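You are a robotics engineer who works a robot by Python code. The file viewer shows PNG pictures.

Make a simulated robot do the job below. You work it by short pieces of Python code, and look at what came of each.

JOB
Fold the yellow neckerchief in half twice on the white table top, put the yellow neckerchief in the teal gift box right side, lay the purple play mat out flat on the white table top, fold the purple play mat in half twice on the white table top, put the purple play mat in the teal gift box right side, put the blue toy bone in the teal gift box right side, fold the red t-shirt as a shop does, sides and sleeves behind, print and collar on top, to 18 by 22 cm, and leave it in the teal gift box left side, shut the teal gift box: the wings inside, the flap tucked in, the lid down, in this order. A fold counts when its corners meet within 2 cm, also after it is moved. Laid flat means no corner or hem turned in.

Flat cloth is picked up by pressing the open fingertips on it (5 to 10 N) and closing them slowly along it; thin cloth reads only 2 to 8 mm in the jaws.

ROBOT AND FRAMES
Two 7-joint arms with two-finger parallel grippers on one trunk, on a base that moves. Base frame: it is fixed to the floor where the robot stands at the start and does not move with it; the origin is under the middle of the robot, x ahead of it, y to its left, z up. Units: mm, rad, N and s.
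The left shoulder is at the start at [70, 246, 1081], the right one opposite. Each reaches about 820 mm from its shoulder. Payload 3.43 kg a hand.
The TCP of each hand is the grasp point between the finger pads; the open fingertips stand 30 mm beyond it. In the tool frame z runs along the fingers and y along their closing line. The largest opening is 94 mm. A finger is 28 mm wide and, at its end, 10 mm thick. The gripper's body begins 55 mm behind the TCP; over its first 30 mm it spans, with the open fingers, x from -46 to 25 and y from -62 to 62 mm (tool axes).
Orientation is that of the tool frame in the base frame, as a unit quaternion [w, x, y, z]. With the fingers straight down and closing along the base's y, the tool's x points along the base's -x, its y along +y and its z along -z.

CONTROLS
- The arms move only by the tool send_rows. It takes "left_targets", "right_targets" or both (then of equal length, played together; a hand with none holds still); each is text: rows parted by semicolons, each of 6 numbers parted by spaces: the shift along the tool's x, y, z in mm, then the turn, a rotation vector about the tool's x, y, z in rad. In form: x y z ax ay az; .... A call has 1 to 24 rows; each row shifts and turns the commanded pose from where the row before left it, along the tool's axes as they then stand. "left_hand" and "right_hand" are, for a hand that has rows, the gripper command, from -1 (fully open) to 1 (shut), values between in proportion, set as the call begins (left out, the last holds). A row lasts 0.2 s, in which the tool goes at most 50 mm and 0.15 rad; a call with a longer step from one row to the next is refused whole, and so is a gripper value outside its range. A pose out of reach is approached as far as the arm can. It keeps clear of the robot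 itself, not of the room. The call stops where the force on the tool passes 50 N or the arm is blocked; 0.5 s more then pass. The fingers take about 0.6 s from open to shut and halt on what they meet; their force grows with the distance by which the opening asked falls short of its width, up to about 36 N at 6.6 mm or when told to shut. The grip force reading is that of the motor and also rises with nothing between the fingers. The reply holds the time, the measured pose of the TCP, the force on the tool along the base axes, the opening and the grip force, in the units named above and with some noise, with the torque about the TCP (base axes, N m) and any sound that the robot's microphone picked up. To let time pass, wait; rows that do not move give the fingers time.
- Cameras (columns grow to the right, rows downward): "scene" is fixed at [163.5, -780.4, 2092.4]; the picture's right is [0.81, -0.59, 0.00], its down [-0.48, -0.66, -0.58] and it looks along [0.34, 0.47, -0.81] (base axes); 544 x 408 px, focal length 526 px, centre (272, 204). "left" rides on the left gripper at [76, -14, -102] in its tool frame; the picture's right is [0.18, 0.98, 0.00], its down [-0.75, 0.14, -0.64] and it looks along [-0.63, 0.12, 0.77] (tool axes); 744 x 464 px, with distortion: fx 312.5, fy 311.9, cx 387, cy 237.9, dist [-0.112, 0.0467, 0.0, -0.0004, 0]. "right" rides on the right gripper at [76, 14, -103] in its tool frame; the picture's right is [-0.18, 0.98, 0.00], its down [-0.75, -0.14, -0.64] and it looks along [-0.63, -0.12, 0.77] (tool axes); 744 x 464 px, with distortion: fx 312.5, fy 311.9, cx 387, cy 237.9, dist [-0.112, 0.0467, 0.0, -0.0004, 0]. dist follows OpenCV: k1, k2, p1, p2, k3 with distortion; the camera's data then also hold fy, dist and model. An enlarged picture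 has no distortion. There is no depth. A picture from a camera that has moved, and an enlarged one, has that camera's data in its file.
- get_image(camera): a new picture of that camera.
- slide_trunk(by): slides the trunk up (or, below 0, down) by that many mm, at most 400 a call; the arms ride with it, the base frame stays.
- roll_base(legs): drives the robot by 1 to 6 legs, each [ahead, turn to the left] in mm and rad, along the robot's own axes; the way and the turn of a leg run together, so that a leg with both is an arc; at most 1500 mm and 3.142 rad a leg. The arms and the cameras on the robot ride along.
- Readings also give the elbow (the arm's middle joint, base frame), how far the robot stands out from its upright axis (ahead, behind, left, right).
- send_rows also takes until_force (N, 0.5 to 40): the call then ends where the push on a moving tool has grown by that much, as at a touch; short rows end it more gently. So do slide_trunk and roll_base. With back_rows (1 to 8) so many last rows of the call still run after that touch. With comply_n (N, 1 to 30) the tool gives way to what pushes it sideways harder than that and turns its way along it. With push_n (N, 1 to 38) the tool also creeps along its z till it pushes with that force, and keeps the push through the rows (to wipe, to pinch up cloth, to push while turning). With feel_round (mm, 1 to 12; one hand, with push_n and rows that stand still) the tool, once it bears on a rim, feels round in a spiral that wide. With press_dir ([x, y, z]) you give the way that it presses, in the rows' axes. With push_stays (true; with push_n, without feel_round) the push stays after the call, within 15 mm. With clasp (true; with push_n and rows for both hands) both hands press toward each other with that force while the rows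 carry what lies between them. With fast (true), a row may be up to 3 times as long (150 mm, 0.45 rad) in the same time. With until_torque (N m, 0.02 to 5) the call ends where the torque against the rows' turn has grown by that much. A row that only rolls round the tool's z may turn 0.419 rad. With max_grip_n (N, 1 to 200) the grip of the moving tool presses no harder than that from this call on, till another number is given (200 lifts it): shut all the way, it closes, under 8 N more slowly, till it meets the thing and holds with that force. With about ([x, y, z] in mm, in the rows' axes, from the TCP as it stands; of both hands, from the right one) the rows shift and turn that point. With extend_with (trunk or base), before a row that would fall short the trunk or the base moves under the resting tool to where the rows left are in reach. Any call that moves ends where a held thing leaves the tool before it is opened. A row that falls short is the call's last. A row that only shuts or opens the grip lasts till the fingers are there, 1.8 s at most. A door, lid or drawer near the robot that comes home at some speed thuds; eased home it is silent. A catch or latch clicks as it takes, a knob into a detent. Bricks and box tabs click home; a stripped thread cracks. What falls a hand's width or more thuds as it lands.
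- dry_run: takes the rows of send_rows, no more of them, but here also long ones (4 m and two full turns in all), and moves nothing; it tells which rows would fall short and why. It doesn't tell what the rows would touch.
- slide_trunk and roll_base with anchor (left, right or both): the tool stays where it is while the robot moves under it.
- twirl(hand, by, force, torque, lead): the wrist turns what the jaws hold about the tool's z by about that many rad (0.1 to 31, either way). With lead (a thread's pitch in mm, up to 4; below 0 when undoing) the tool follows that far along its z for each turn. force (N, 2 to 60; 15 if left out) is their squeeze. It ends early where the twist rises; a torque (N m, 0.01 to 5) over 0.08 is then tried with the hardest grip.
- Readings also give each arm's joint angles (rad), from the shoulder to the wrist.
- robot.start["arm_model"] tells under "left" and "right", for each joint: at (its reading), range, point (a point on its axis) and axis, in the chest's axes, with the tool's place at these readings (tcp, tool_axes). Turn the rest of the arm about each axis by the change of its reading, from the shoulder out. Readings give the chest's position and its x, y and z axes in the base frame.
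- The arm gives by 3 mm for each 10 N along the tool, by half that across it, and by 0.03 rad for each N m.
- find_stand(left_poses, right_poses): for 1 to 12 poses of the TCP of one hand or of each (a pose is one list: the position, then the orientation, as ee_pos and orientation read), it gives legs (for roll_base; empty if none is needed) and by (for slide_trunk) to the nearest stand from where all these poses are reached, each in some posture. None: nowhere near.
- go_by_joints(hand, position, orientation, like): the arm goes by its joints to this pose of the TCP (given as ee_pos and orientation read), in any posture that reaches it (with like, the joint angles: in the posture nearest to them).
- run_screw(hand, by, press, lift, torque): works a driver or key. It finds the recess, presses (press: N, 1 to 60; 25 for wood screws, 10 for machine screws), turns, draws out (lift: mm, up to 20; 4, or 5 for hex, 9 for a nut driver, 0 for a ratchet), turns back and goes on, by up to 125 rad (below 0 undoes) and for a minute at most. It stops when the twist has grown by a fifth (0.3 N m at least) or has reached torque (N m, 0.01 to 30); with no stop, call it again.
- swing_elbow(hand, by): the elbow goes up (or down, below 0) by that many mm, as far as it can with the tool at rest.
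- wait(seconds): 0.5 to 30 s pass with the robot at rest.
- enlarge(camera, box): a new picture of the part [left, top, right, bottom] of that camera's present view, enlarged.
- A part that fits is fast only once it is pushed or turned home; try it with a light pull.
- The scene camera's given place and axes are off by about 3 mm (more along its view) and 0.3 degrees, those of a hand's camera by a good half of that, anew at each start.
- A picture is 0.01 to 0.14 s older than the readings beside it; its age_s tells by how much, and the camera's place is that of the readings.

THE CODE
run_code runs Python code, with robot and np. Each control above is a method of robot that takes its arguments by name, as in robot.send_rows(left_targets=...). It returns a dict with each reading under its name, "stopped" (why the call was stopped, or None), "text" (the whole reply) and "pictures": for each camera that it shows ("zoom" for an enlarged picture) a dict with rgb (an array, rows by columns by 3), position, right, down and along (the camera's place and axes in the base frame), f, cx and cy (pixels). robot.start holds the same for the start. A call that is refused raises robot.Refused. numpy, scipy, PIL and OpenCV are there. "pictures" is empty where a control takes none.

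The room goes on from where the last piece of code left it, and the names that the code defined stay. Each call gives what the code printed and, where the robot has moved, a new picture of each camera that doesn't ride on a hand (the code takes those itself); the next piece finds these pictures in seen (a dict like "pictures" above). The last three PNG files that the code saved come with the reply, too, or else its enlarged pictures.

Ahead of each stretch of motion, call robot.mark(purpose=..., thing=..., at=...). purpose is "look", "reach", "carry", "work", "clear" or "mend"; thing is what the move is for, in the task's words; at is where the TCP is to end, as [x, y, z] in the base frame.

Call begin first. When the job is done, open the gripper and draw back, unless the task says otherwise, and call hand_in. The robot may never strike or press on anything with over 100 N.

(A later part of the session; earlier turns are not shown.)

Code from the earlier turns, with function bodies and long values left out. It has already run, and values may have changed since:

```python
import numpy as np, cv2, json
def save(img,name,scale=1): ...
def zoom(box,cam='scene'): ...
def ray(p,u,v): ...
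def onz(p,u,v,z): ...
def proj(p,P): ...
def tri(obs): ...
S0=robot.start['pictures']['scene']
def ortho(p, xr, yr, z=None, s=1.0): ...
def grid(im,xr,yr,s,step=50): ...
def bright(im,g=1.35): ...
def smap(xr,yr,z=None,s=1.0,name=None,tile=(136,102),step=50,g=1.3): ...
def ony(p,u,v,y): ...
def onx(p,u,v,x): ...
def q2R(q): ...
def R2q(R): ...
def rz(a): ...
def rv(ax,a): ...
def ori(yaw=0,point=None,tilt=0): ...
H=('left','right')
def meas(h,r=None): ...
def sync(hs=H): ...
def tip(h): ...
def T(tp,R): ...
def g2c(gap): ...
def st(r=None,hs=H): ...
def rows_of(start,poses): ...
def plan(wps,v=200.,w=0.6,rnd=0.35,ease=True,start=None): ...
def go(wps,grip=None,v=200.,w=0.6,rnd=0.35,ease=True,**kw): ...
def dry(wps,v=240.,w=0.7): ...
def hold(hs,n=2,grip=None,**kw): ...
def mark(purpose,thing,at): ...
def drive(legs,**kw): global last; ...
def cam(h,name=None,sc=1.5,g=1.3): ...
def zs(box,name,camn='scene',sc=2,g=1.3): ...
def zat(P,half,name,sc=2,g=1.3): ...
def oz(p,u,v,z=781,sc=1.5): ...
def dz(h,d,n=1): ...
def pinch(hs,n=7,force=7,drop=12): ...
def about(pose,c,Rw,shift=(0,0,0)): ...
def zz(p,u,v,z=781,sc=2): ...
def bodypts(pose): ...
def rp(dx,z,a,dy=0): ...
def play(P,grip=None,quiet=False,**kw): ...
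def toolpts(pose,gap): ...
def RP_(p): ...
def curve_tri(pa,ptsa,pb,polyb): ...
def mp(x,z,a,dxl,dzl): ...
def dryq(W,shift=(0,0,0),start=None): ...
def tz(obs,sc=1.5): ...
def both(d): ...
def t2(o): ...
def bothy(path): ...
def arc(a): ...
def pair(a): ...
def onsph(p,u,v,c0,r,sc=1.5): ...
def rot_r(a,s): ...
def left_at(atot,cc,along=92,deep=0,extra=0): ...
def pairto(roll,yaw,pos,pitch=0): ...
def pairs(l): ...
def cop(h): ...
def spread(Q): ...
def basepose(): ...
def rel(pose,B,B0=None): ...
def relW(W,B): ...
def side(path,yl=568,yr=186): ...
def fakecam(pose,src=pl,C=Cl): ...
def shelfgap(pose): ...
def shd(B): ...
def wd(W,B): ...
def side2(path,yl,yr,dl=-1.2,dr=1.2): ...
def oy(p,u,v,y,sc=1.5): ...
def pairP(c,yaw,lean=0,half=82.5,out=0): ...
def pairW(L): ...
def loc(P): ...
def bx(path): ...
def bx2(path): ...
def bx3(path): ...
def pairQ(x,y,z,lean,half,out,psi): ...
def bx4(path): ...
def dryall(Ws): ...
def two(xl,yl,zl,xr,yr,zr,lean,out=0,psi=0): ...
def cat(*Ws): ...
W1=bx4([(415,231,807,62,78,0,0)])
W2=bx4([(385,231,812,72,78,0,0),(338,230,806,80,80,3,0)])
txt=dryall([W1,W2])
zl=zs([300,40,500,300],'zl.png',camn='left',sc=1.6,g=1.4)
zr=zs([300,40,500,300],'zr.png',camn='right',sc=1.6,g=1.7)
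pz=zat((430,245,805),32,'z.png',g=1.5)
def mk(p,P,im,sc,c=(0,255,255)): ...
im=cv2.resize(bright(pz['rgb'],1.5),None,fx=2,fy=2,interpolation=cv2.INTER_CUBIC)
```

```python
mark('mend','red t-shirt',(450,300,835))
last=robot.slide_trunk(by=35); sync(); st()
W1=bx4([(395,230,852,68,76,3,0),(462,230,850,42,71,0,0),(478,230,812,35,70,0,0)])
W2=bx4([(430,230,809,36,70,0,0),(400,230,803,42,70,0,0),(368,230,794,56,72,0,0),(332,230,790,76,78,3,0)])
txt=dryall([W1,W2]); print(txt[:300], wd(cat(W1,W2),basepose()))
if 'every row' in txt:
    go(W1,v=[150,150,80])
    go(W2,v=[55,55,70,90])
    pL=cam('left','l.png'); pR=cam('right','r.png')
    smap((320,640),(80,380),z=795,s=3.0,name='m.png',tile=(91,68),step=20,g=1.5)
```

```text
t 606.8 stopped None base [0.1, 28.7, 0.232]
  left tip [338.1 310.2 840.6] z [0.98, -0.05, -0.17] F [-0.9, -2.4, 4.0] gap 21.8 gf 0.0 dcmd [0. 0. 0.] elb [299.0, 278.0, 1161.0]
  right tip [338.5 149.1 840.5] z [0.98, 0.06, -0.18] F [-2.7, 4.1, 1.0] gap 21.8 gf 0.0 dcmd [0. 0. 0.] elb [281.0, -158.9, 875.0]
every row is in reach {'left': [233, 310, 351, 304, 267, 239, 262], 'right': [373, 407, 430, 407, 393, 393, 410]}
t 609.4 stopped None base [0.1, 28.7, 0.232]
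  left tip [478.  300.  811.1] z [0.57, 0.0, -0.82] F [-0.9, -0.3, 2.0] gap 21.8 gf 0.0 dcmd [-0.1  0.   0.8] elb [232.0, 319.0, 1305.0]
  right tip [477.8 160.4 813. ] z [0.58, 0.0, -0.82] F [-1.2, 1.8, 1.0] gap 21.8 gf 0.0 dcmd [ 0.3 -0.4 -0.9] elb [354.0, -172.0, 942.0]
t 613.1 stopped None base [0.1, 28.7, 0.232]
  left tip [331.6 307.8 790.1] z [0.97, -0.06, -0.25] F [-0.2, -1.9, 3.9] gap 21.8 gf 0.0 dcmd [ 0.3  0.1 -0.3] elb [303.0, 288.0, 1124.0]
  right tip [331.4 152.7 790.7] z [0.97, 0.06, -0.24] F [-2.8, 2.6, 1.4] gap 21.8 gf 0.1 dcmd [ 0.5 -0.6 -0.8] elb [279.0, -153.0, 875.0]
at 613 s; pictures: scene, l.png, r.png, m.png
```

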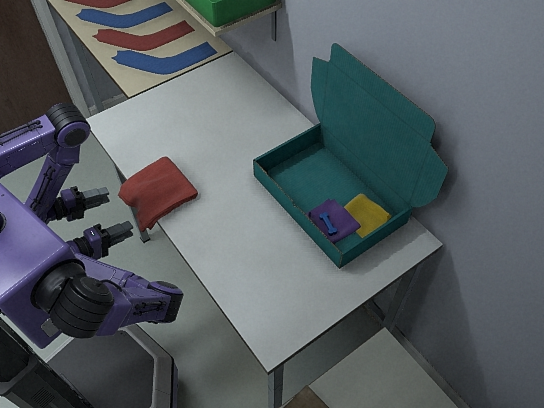

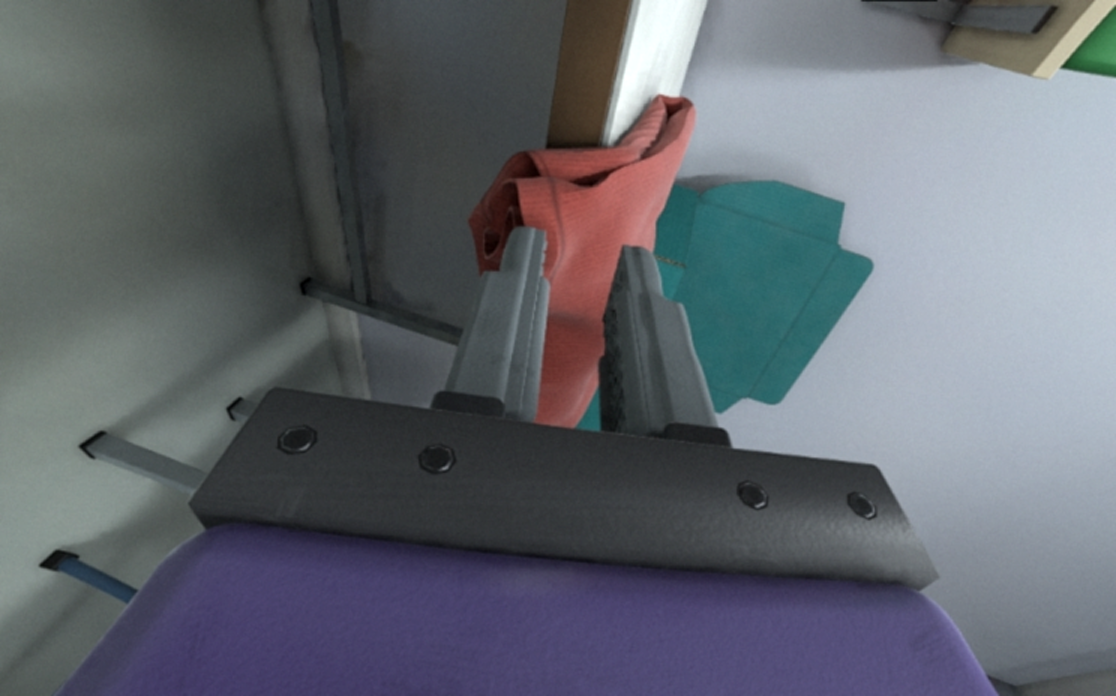

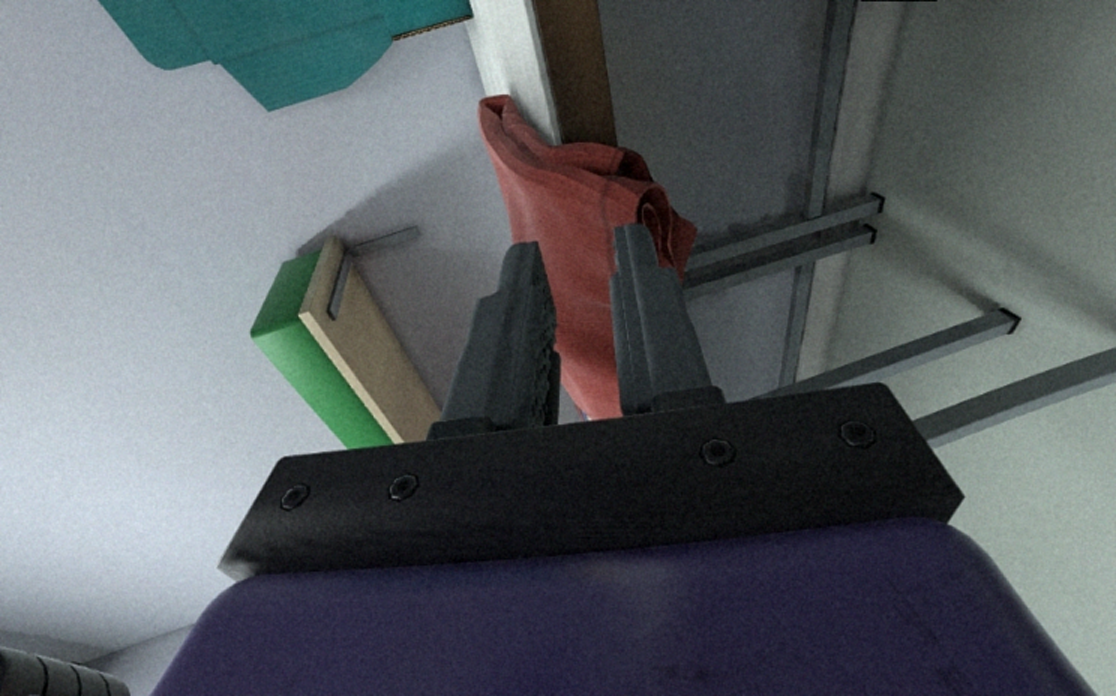

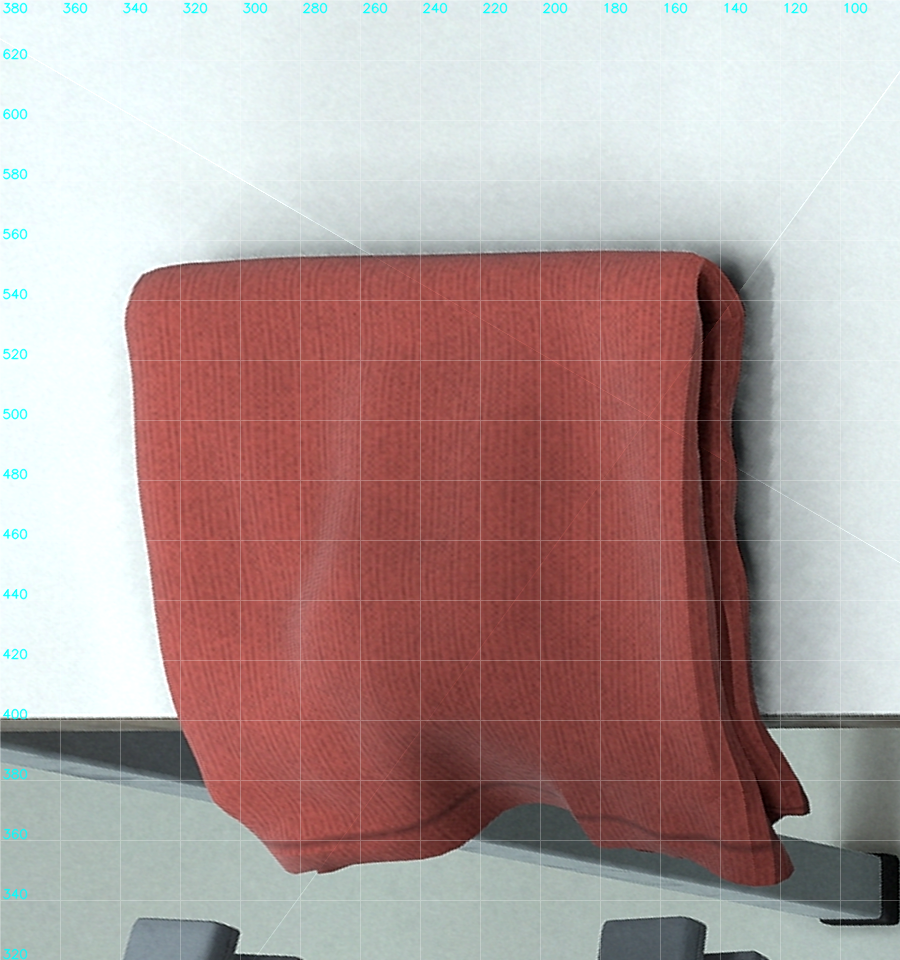

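```python
pz=zat((400,215,775),34,'z.png',g=1.6)
zl=zs([270,50,490,210],'zl.png',camn='left',sc=1.5,g=1.4)
zr=zs([290,50,510,210],'zr.png',camn='right',sc=1.5,g=1.9)
```

```text
at 613 s; pictures: z.png, zl.png, zr.png
```

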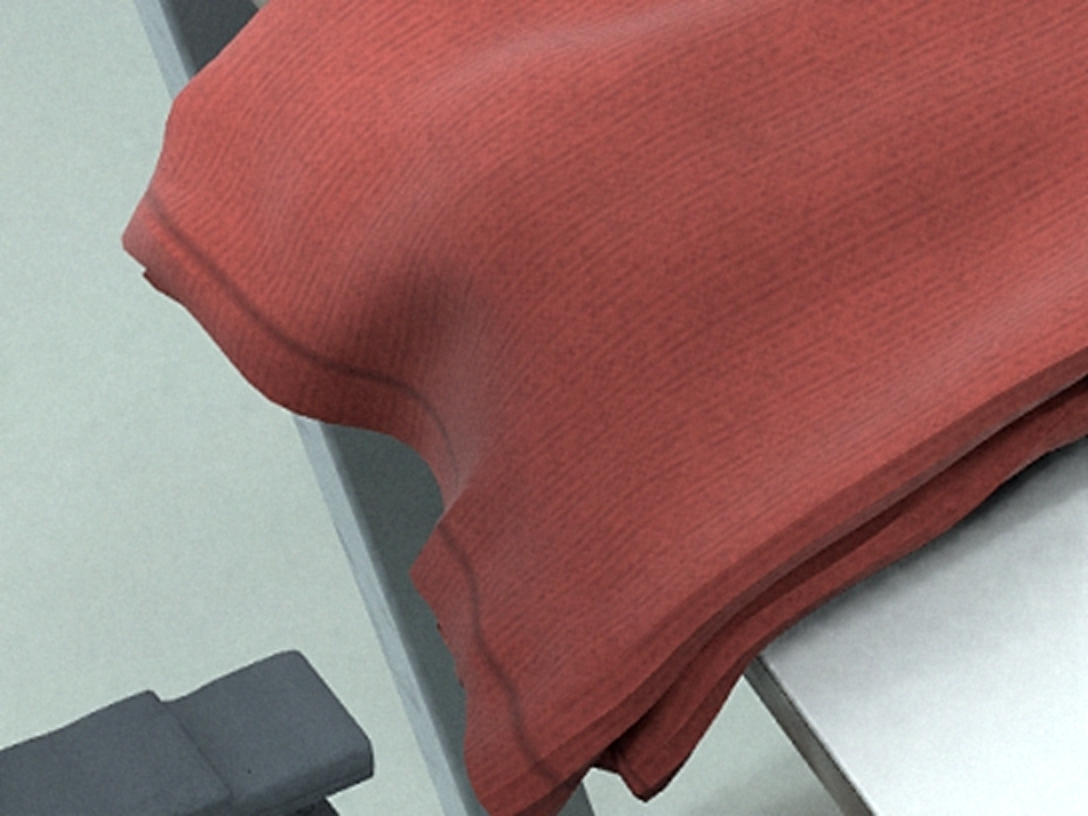

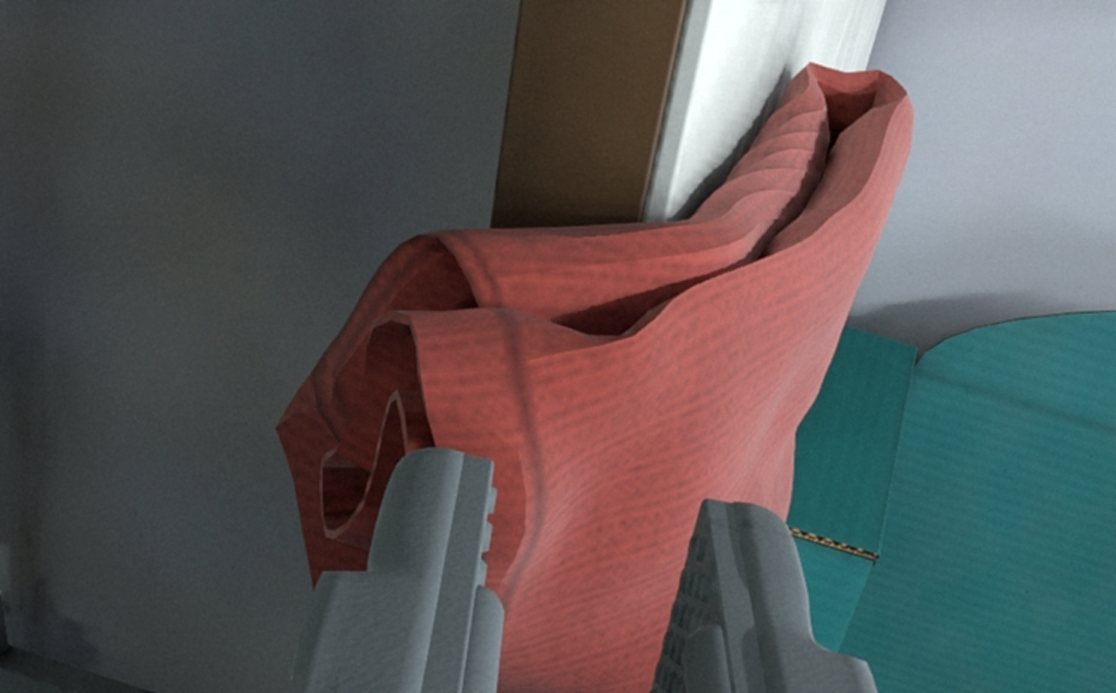

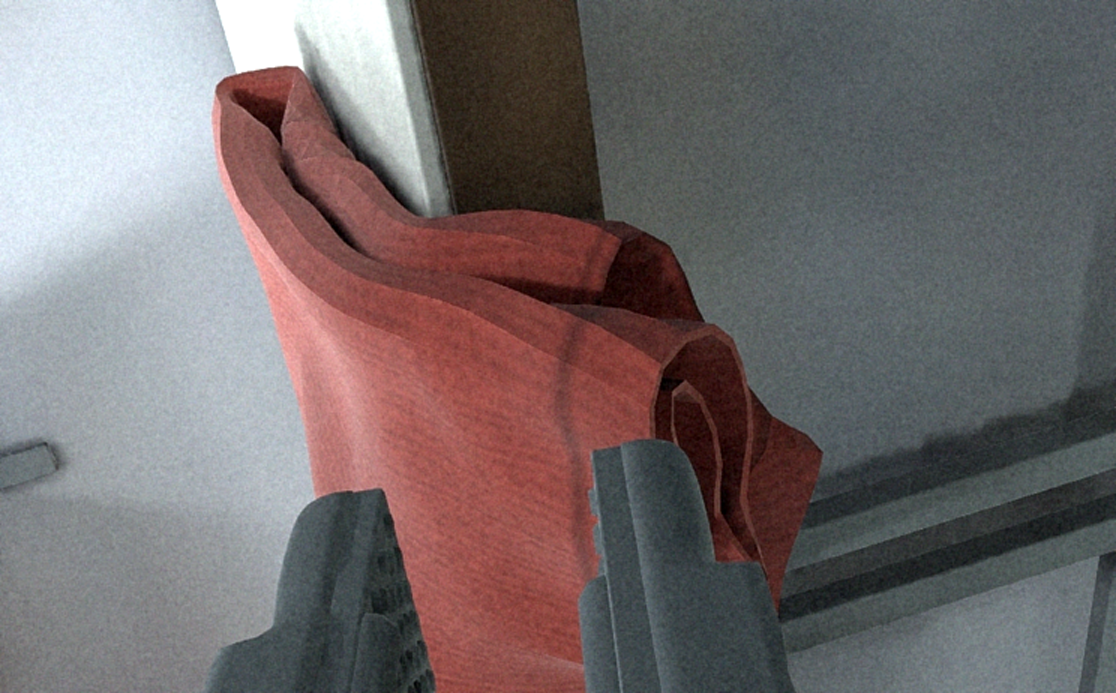

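```python
def ray_y(p,u,v,ys,sc=1.5):
    C=np.array(p['position']); b=oz(p,u,v,700,sc); d=b-C
    if d[0]<0: d=-d
    return [np.round(C+d*(y-C[1])/d[1],1).tolist() for y in ys]
print('L shoulder',ray_y(zl,432,235,(330,324,318)))
print('L hem',ray_y(zl,395,313,(322,316,310)))
print('L neck',ray_y(zl,277,428,(288,284,280)))
print('L panel hem end',ray_y(zl,326,535,(280,270)))
print('R shoulder',ray_y(zr,625,224,(128,134,140)))
print('R hem',ray_y(zr,705,324,(138,144,150)))
print('R neck',ray_y(zr,822,452,(176,180,184)))
print('R shoulder tri',t2([(zr,617,232,1.5),(pz,645,798,2)]))
print('L hem tri',t2([(zl,412,318,1.5),(pz,123,243,2)]))
pz2=zat((380,160,765),20,'z.png',g=1.6)
print('fold',t2([(zl,880,70,1.5),(S0,*proj(S0,np.array([546,337,795.])),1)]))
```

```text
L shoulder [[364.7, 330.0, 755.2], [380.6, 324.0, 750.1], [396.4, 318.0, 744.9]]
L hem [[357.3, 322.0, 753.8], [370.6, 316.0, 749.1], [384.0, 310.0, 744.5]]
L neck [[379.6, 288.0, 728.0], [386.4, 284.0, 724.9], [393.2, 280.0, 721.8]]
L panel hem end [[366.7, 280.0, 742.4], [381.4, 270.0, 736.5]]
R shoulder [[366.9, 128.0, 760.6], [383.4, 134.0, 755.8], [399.9, 140.0, 750.9]]
R hem [[354.0, 138.0, 755.7], [367.0, 144.0, 751.1], [380.0, 150.0, 746.5]]
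R neck [[378.8, 176.0, 729.1], [385.4, 180.0, 726.1], [391.9, 184.0, 723.1]]
R shoulder tri (array([375.3, 133.1, 760.1]), [1.5, 1.5])
L hem tri (array([356.8, 319.8, 754.1]), [2.9, 2.9])
fold (array([543.4, 329.1, 800.9]), [2.3, 2.3])
at 613 s; pictures: z.png
```

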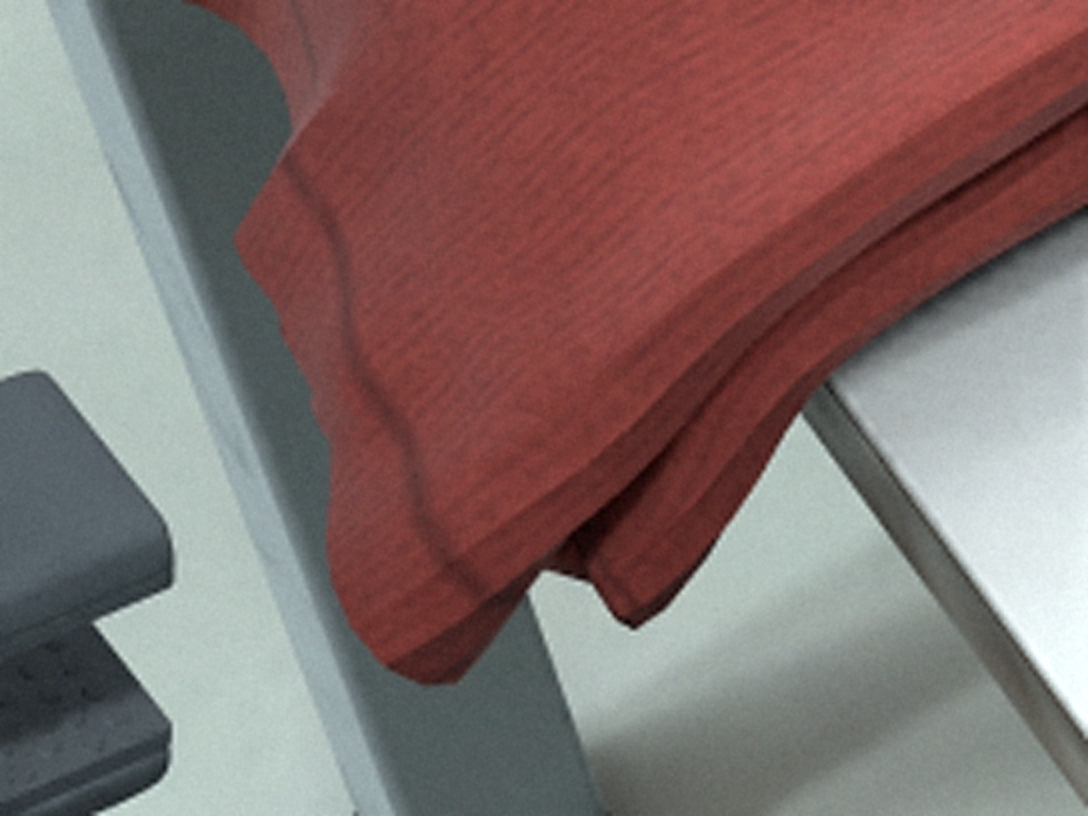

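```python
mark('mend','red t-shirt',(340,303,805))
W1=bx4([(334,230,774,85,73,2,0),(376,230,773,85,73,2,0)])
W2=bx4([(375,230,786,85,73,2,0),(368,230,803,85,73,2,0),(372,230,806,84,73,2,0)])
txt=dryall([W1,W2]); print(txt[:300])
if 'every row' in txt:
    go({h:W1[h][:1] for h in H},grip={'left':70,'right':70},v=60,w=0.3)
    go({h:W1[h][1:] for h in H},v=70)
    zl=zs([250,40,530,260],'zl.png',camn='left',sc=1.5,g=1.4)
    zr=zs([250,40,530,260],'zr.png',camn='right',sc=1.5,g=1.9)
```

```text
every row is in reach
t 615.5 stopped None base [0.1, 28.7, 0.232]
  left tip [333.6 303.1 774.4] z [1.0, -0.03, -0.09] F [-0.3, -2.4, 3.8] gap 69.6 gf 0.1 dcmd [ 0.4 -0.1 -0.6] elb [121.0, 543.0, 1037.0]
  right tip [333.7 158.1 774.7] z [1.0, 0.04, -0.09] F [-2.9, 3.4, 1.8] gap 70.6 gf 0.1 dcmd [ 0.3 -1.  -0.7] elb [269.0, -138.0, 872.0]
t 617.0 stopped None base [-0.0, 28.7, 0.232]
  left tip [375.6 303.1 773.3] z [1.0, -0.04, -0.09] F [-1.4, -2.3, 4.0] gap 69.6 gf 0.1 dcmd [ 0.4 -0.2 -0.4] elb [144.0, 534.1, 1044.0]
  right tip [376.4 157.7 773.8] z [1.0, 0.04, -0.09] F [-3.4, 3.3, 1.5] gap 70.6 gf 0.1 dcmd [-0.4 -0.6 -0.8] elb [300.0, -138.0, 893.0]
at 617 s; pictures: scene, zl.png, zr.png
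```

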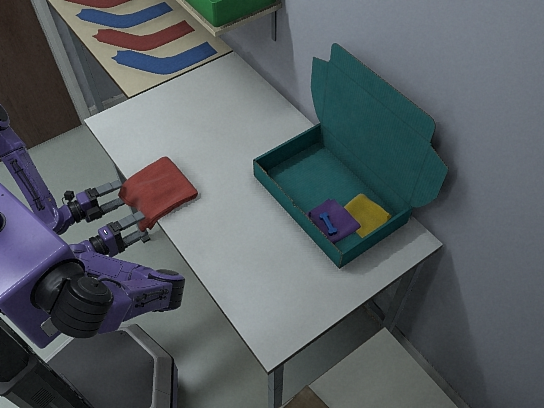

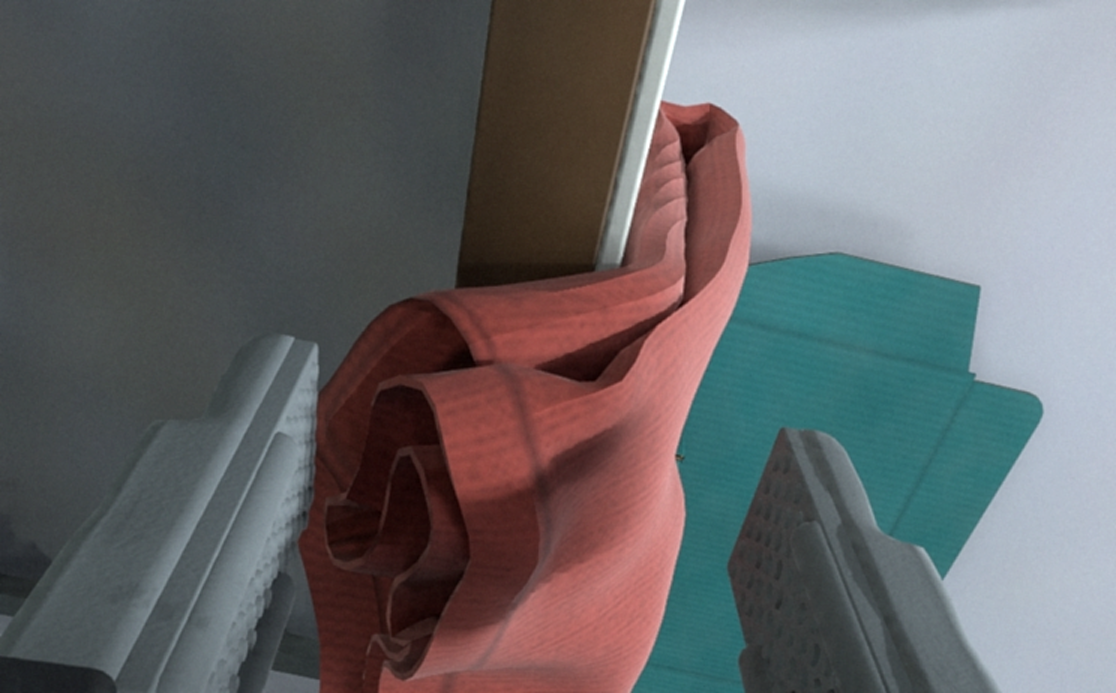

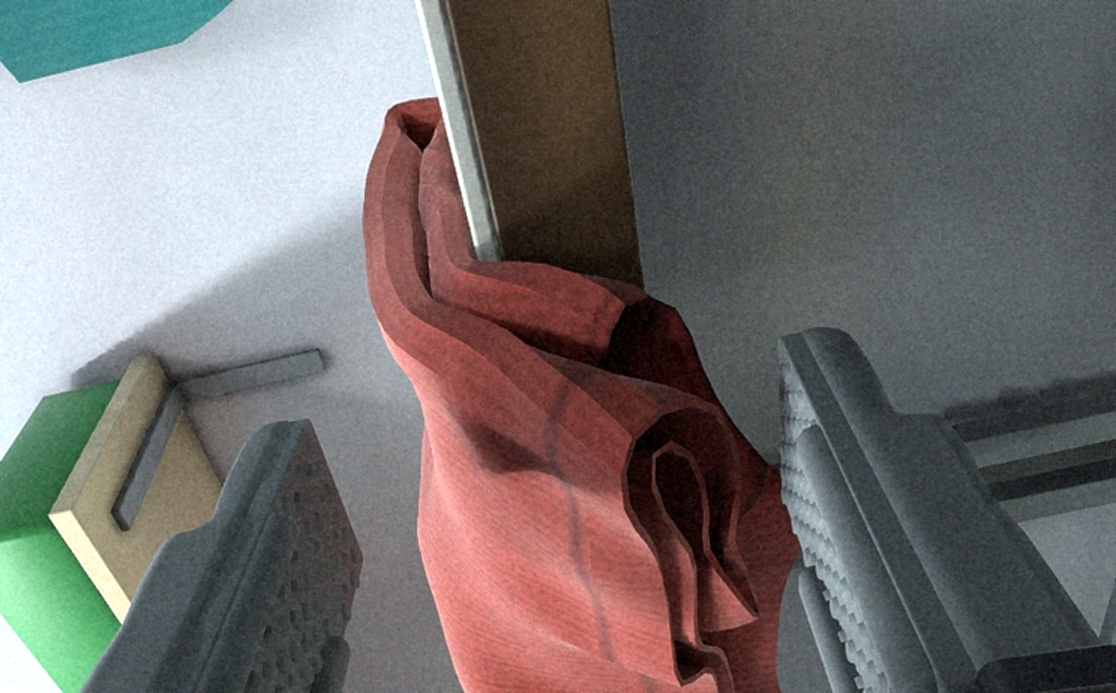

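```python
W2=bx4([(374,230,787,85,73,2,0),(366,230,804,85,73,2,0),(367,230,816,85,73,2,0)])
go(W2,v=40)
zl=zs([250,40,530,260],'zl.png',camn='left',sc=1.5,g=1.4)
zr=zs([250,40,530,260],'zr.png',camn='right',sc=1.5,g=1.9)
pz=zat((390,215,785),34,'z.png',g=1.6)
```

```text
t 618.9 stopped None base [0.1, 28.7, 0.232]
  left tip [366.5 302.9 815.8] z [1.0, -0.04, -0.09] F [-0.6, -2.2, 3.5] gap 69.6 gf 0.1 dcmd [0.5 0.  0.1] elb [122.0, 551.0, 1069.0]
  right tip [366.6 157.2 816.2] z [1.0, 0.04, -0.09] F [-3.3, 3.5, 1.6] gap 70.6 gf 0.1 dcmd [ 0.4 -0.1 -0.2] elb [299.0, -146.0, 890.0]
at 620 s; pictures: scene, zl.png, zr.png, z.png
```

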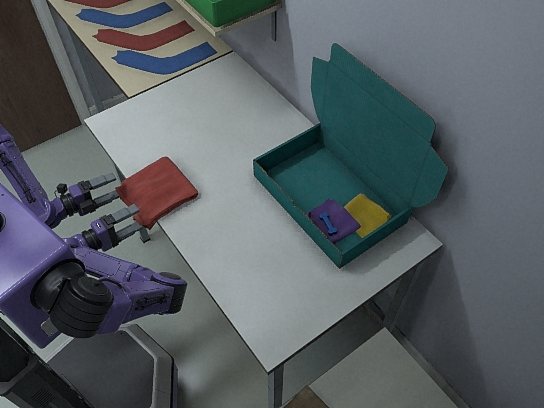

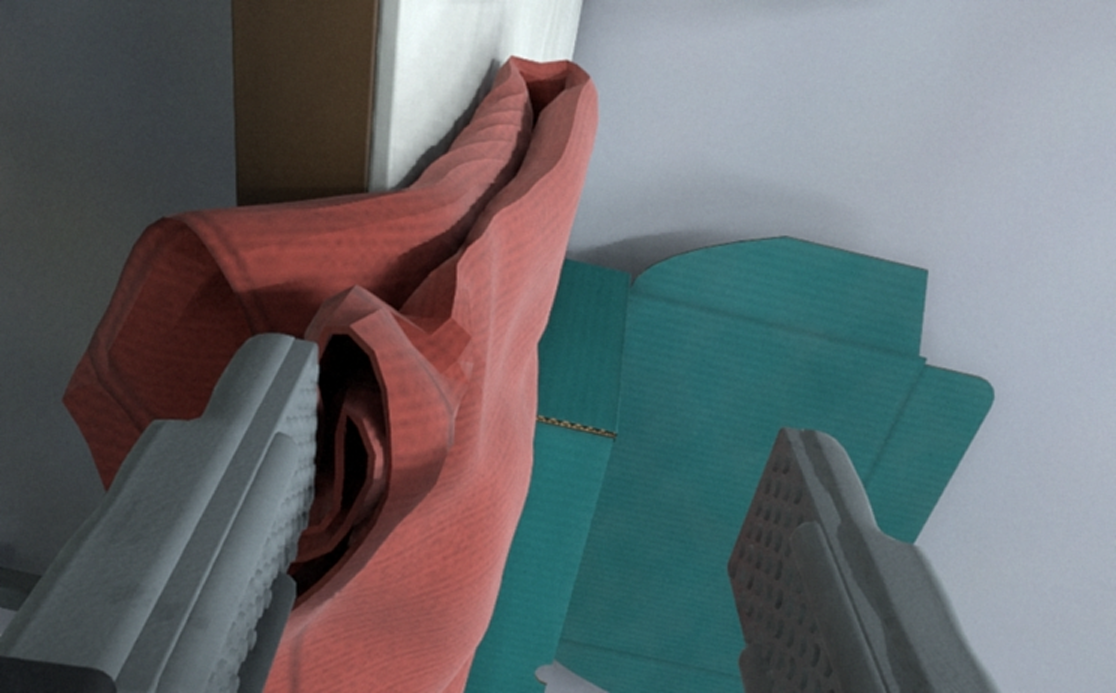

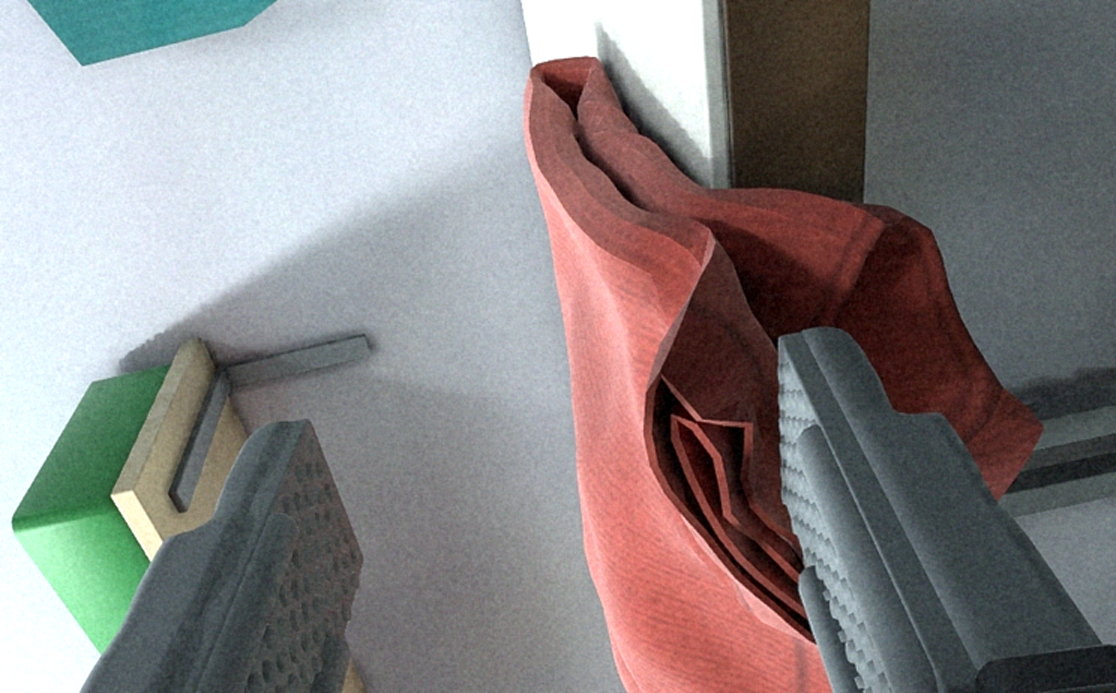

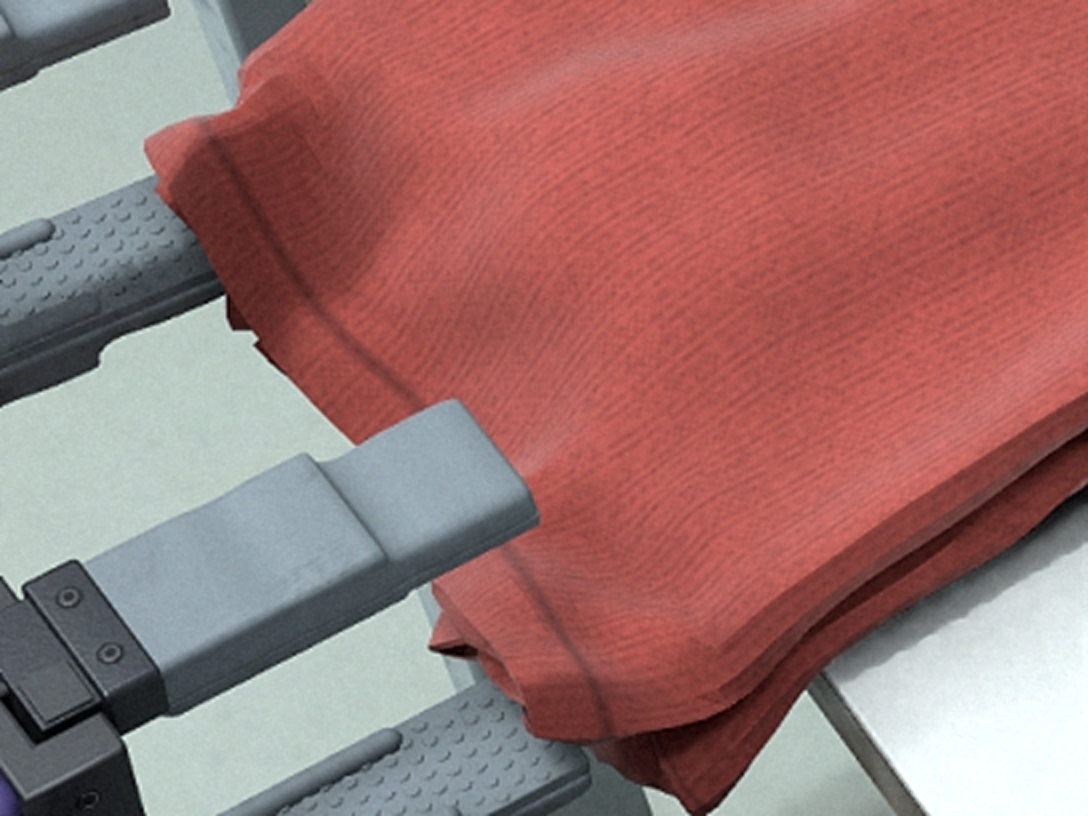

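```python
smap((310,450),(100,350),z=788,s=4.0,name='m.png',tile=(68,51),step=10,g=1.6)
print('R corner',t2([(zr,662,378,1.5),(pz,527,712,2)]), 'R kink',t2([(zr,712,236,1.5),(pz,720,702,2)]))
print('L corner',t2([(zl,350,337,1.5),(pz,146,148,2)]))
```

```text
R corner (array([353.4, 142.3, 800.7]), [3.7, 3.7]) R kink (array([385. , 135.5, 785.5]), [2.4, 2.4])
L corner (array([356.8, 322. , 784. ]), [0.4, 0.4])
at 622 s; pictures: m.png
```

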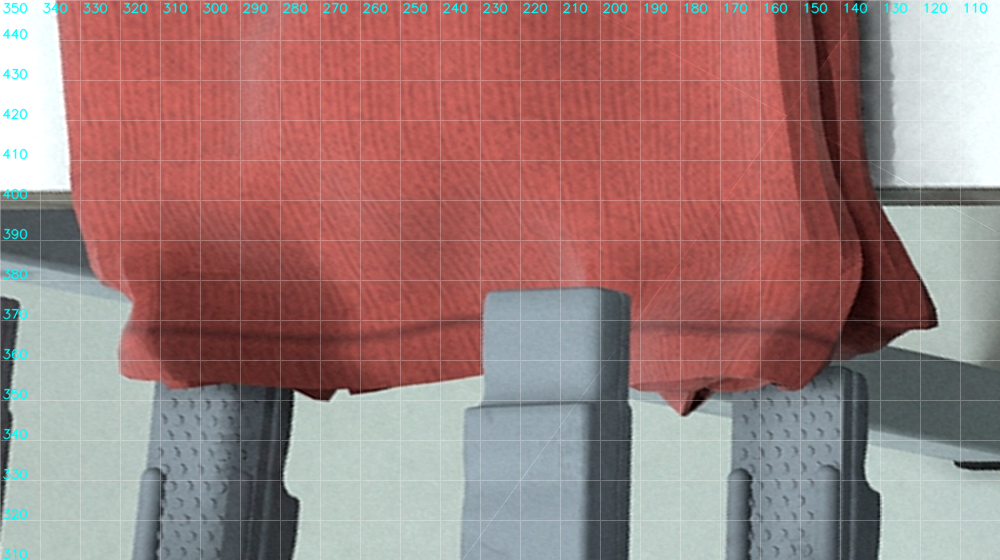

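```python
W2=bx4([(369,230,829,85,74,2,0),(394,230,832,85,74,2,0)])
go(W2,v=35)
zl=zs([250,40,530,260],'zl.png',camn='left',sc=1.5,g=1.4)
zr=zs([250,40,530,260],'zr.png',camn='right',sc=1.5,g=1.9)
smap((310,580),(100,350),z=800,s=3.5,name='m.png',tile=(68,51),step=10,g=1.6)
```

```text
t 624.3 stopped None base [-0.0, 28.7, 0.232]
  left tip [393.6 304.2 831.9] z [1.0, -0.04, -0.09] F [-0.9, -1.4, 4.2] gap 69.6 gf 0.1 dcmd [ 0.4 -0.3  0. ] elb [129.0, 550.0, 1084.0]
  right tip [393.9 156.6 832.4] z [1.0, 0.04, -0.09] F [-3.8, 3.5, 1.9] gap 70.3 gf 0.1 dcmd [ 0.1 -0.5 -0.4] elb [320.0, -149.0, 908.0]
at 627 s; pictures: scene, zl.png, zr.png, m.png
```

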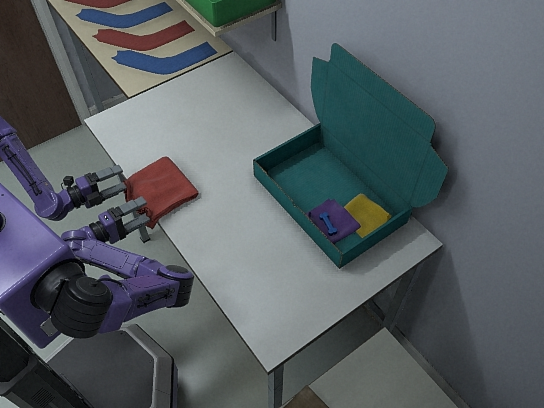

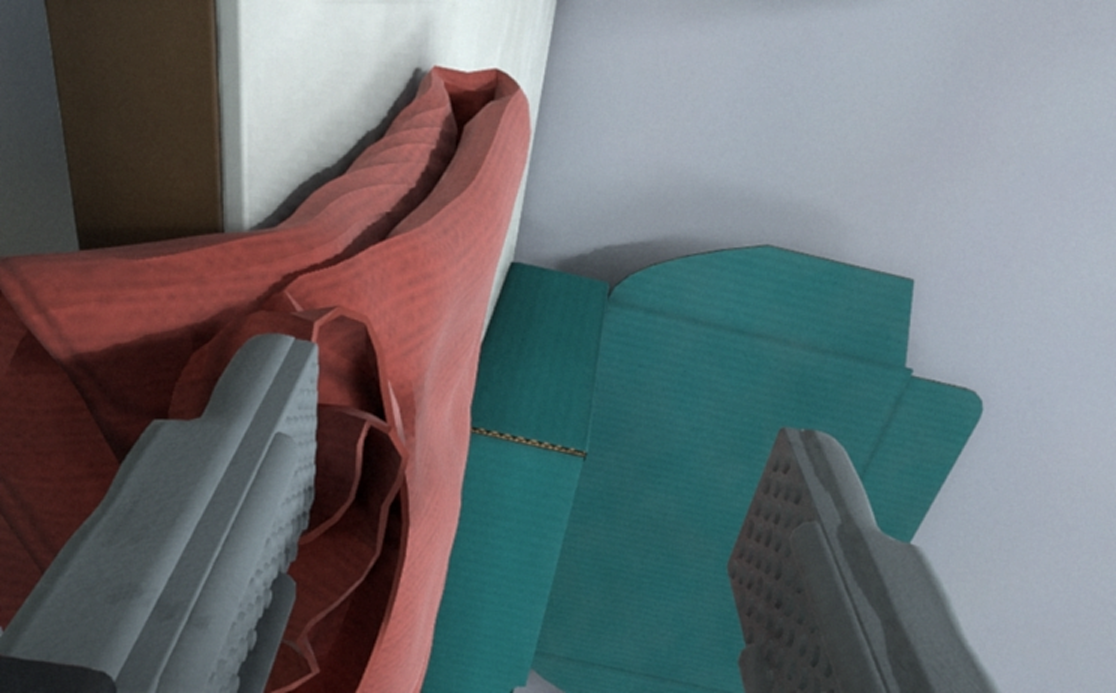

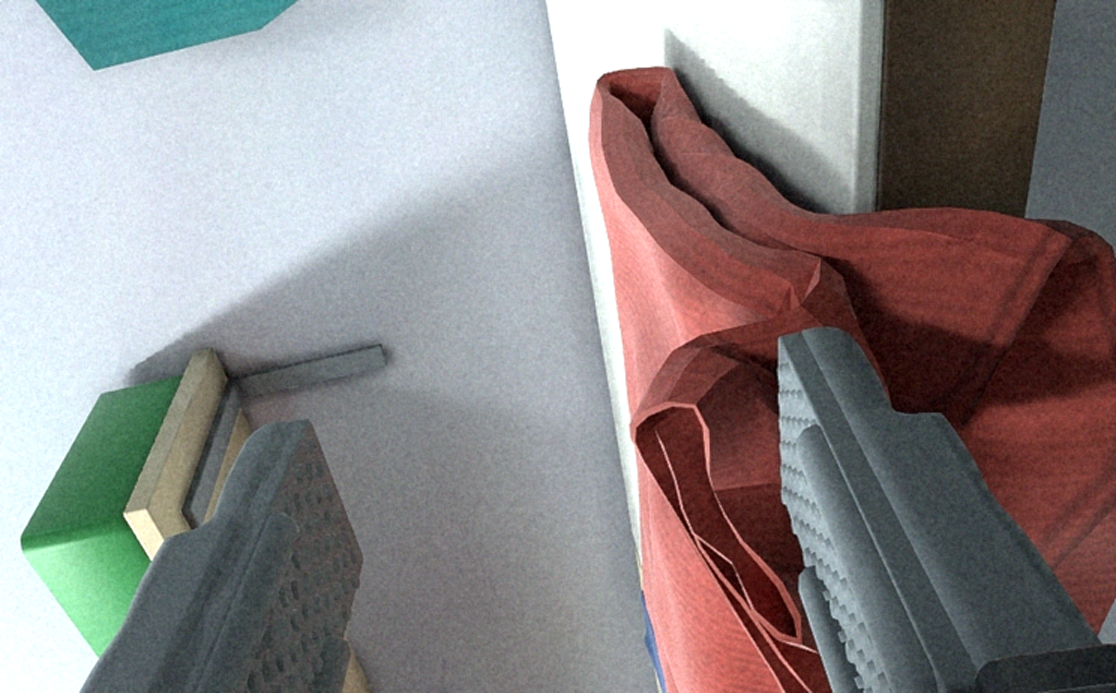

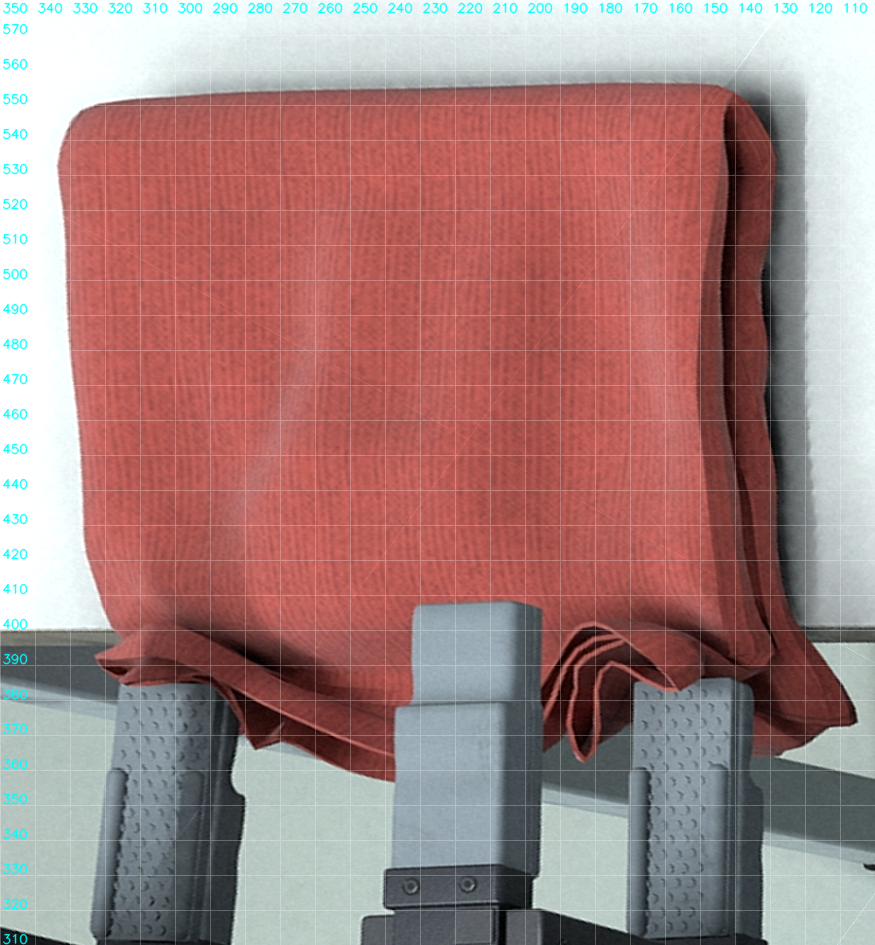

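```python
def lowtip(x,z,L,g,half=74,yc=230,out=0):
    a=np.radians(L); return (x+g/2*np.cos(a),yc,z+g/2*np.sin(a),L,half,out,0)
W=bx4([lowtip(390,795,70,70,out=1.5),lowtip(389,793,50,70,out=1),lowtip(388,790,30,70)])
W2=bx4([lowtip(388,790,30,34),lowtip(392,791,30,4)])
txt=dryall([W,W2]); print(txt[:300])
if 'every row' in txt:
    go(W,v=80,w=0.55)
    zl=zs([230,40,550,280],'zl.png',camn='left',sc=1.5,g=1.4)
    zr=zs([230,40,550,280],'zr.png',camn='right',sc=1.5,g=1.9)
    pz=zat((400,215,800),34,'z.png',g=1.6)
```

```text
every row is in reach
t 631.8 stopped None base [-0.0, 28.7, 0.232]
  left tip [418.3 303.4 807.6] z [0.5, -0.0, -0.87] F [-1.0, -0.9, 2.0] gap 69.6 gf 0.0 dcmd [ 0.   0.6 -0.1] elb [200.0, 417.0, 1295.0]
  right tip [417.9 156.8 808.4] z [0.5, 0.0, -0.87] F [-1.3, 1.7, 1.3] gap 70.6 gf 0.0 dcmd [ 0.4 -0.8 -0.9] elb [343.0, -170.0, 927.0]
at 633 s; pictures: scene, zl.png, zr.png, z.png
```

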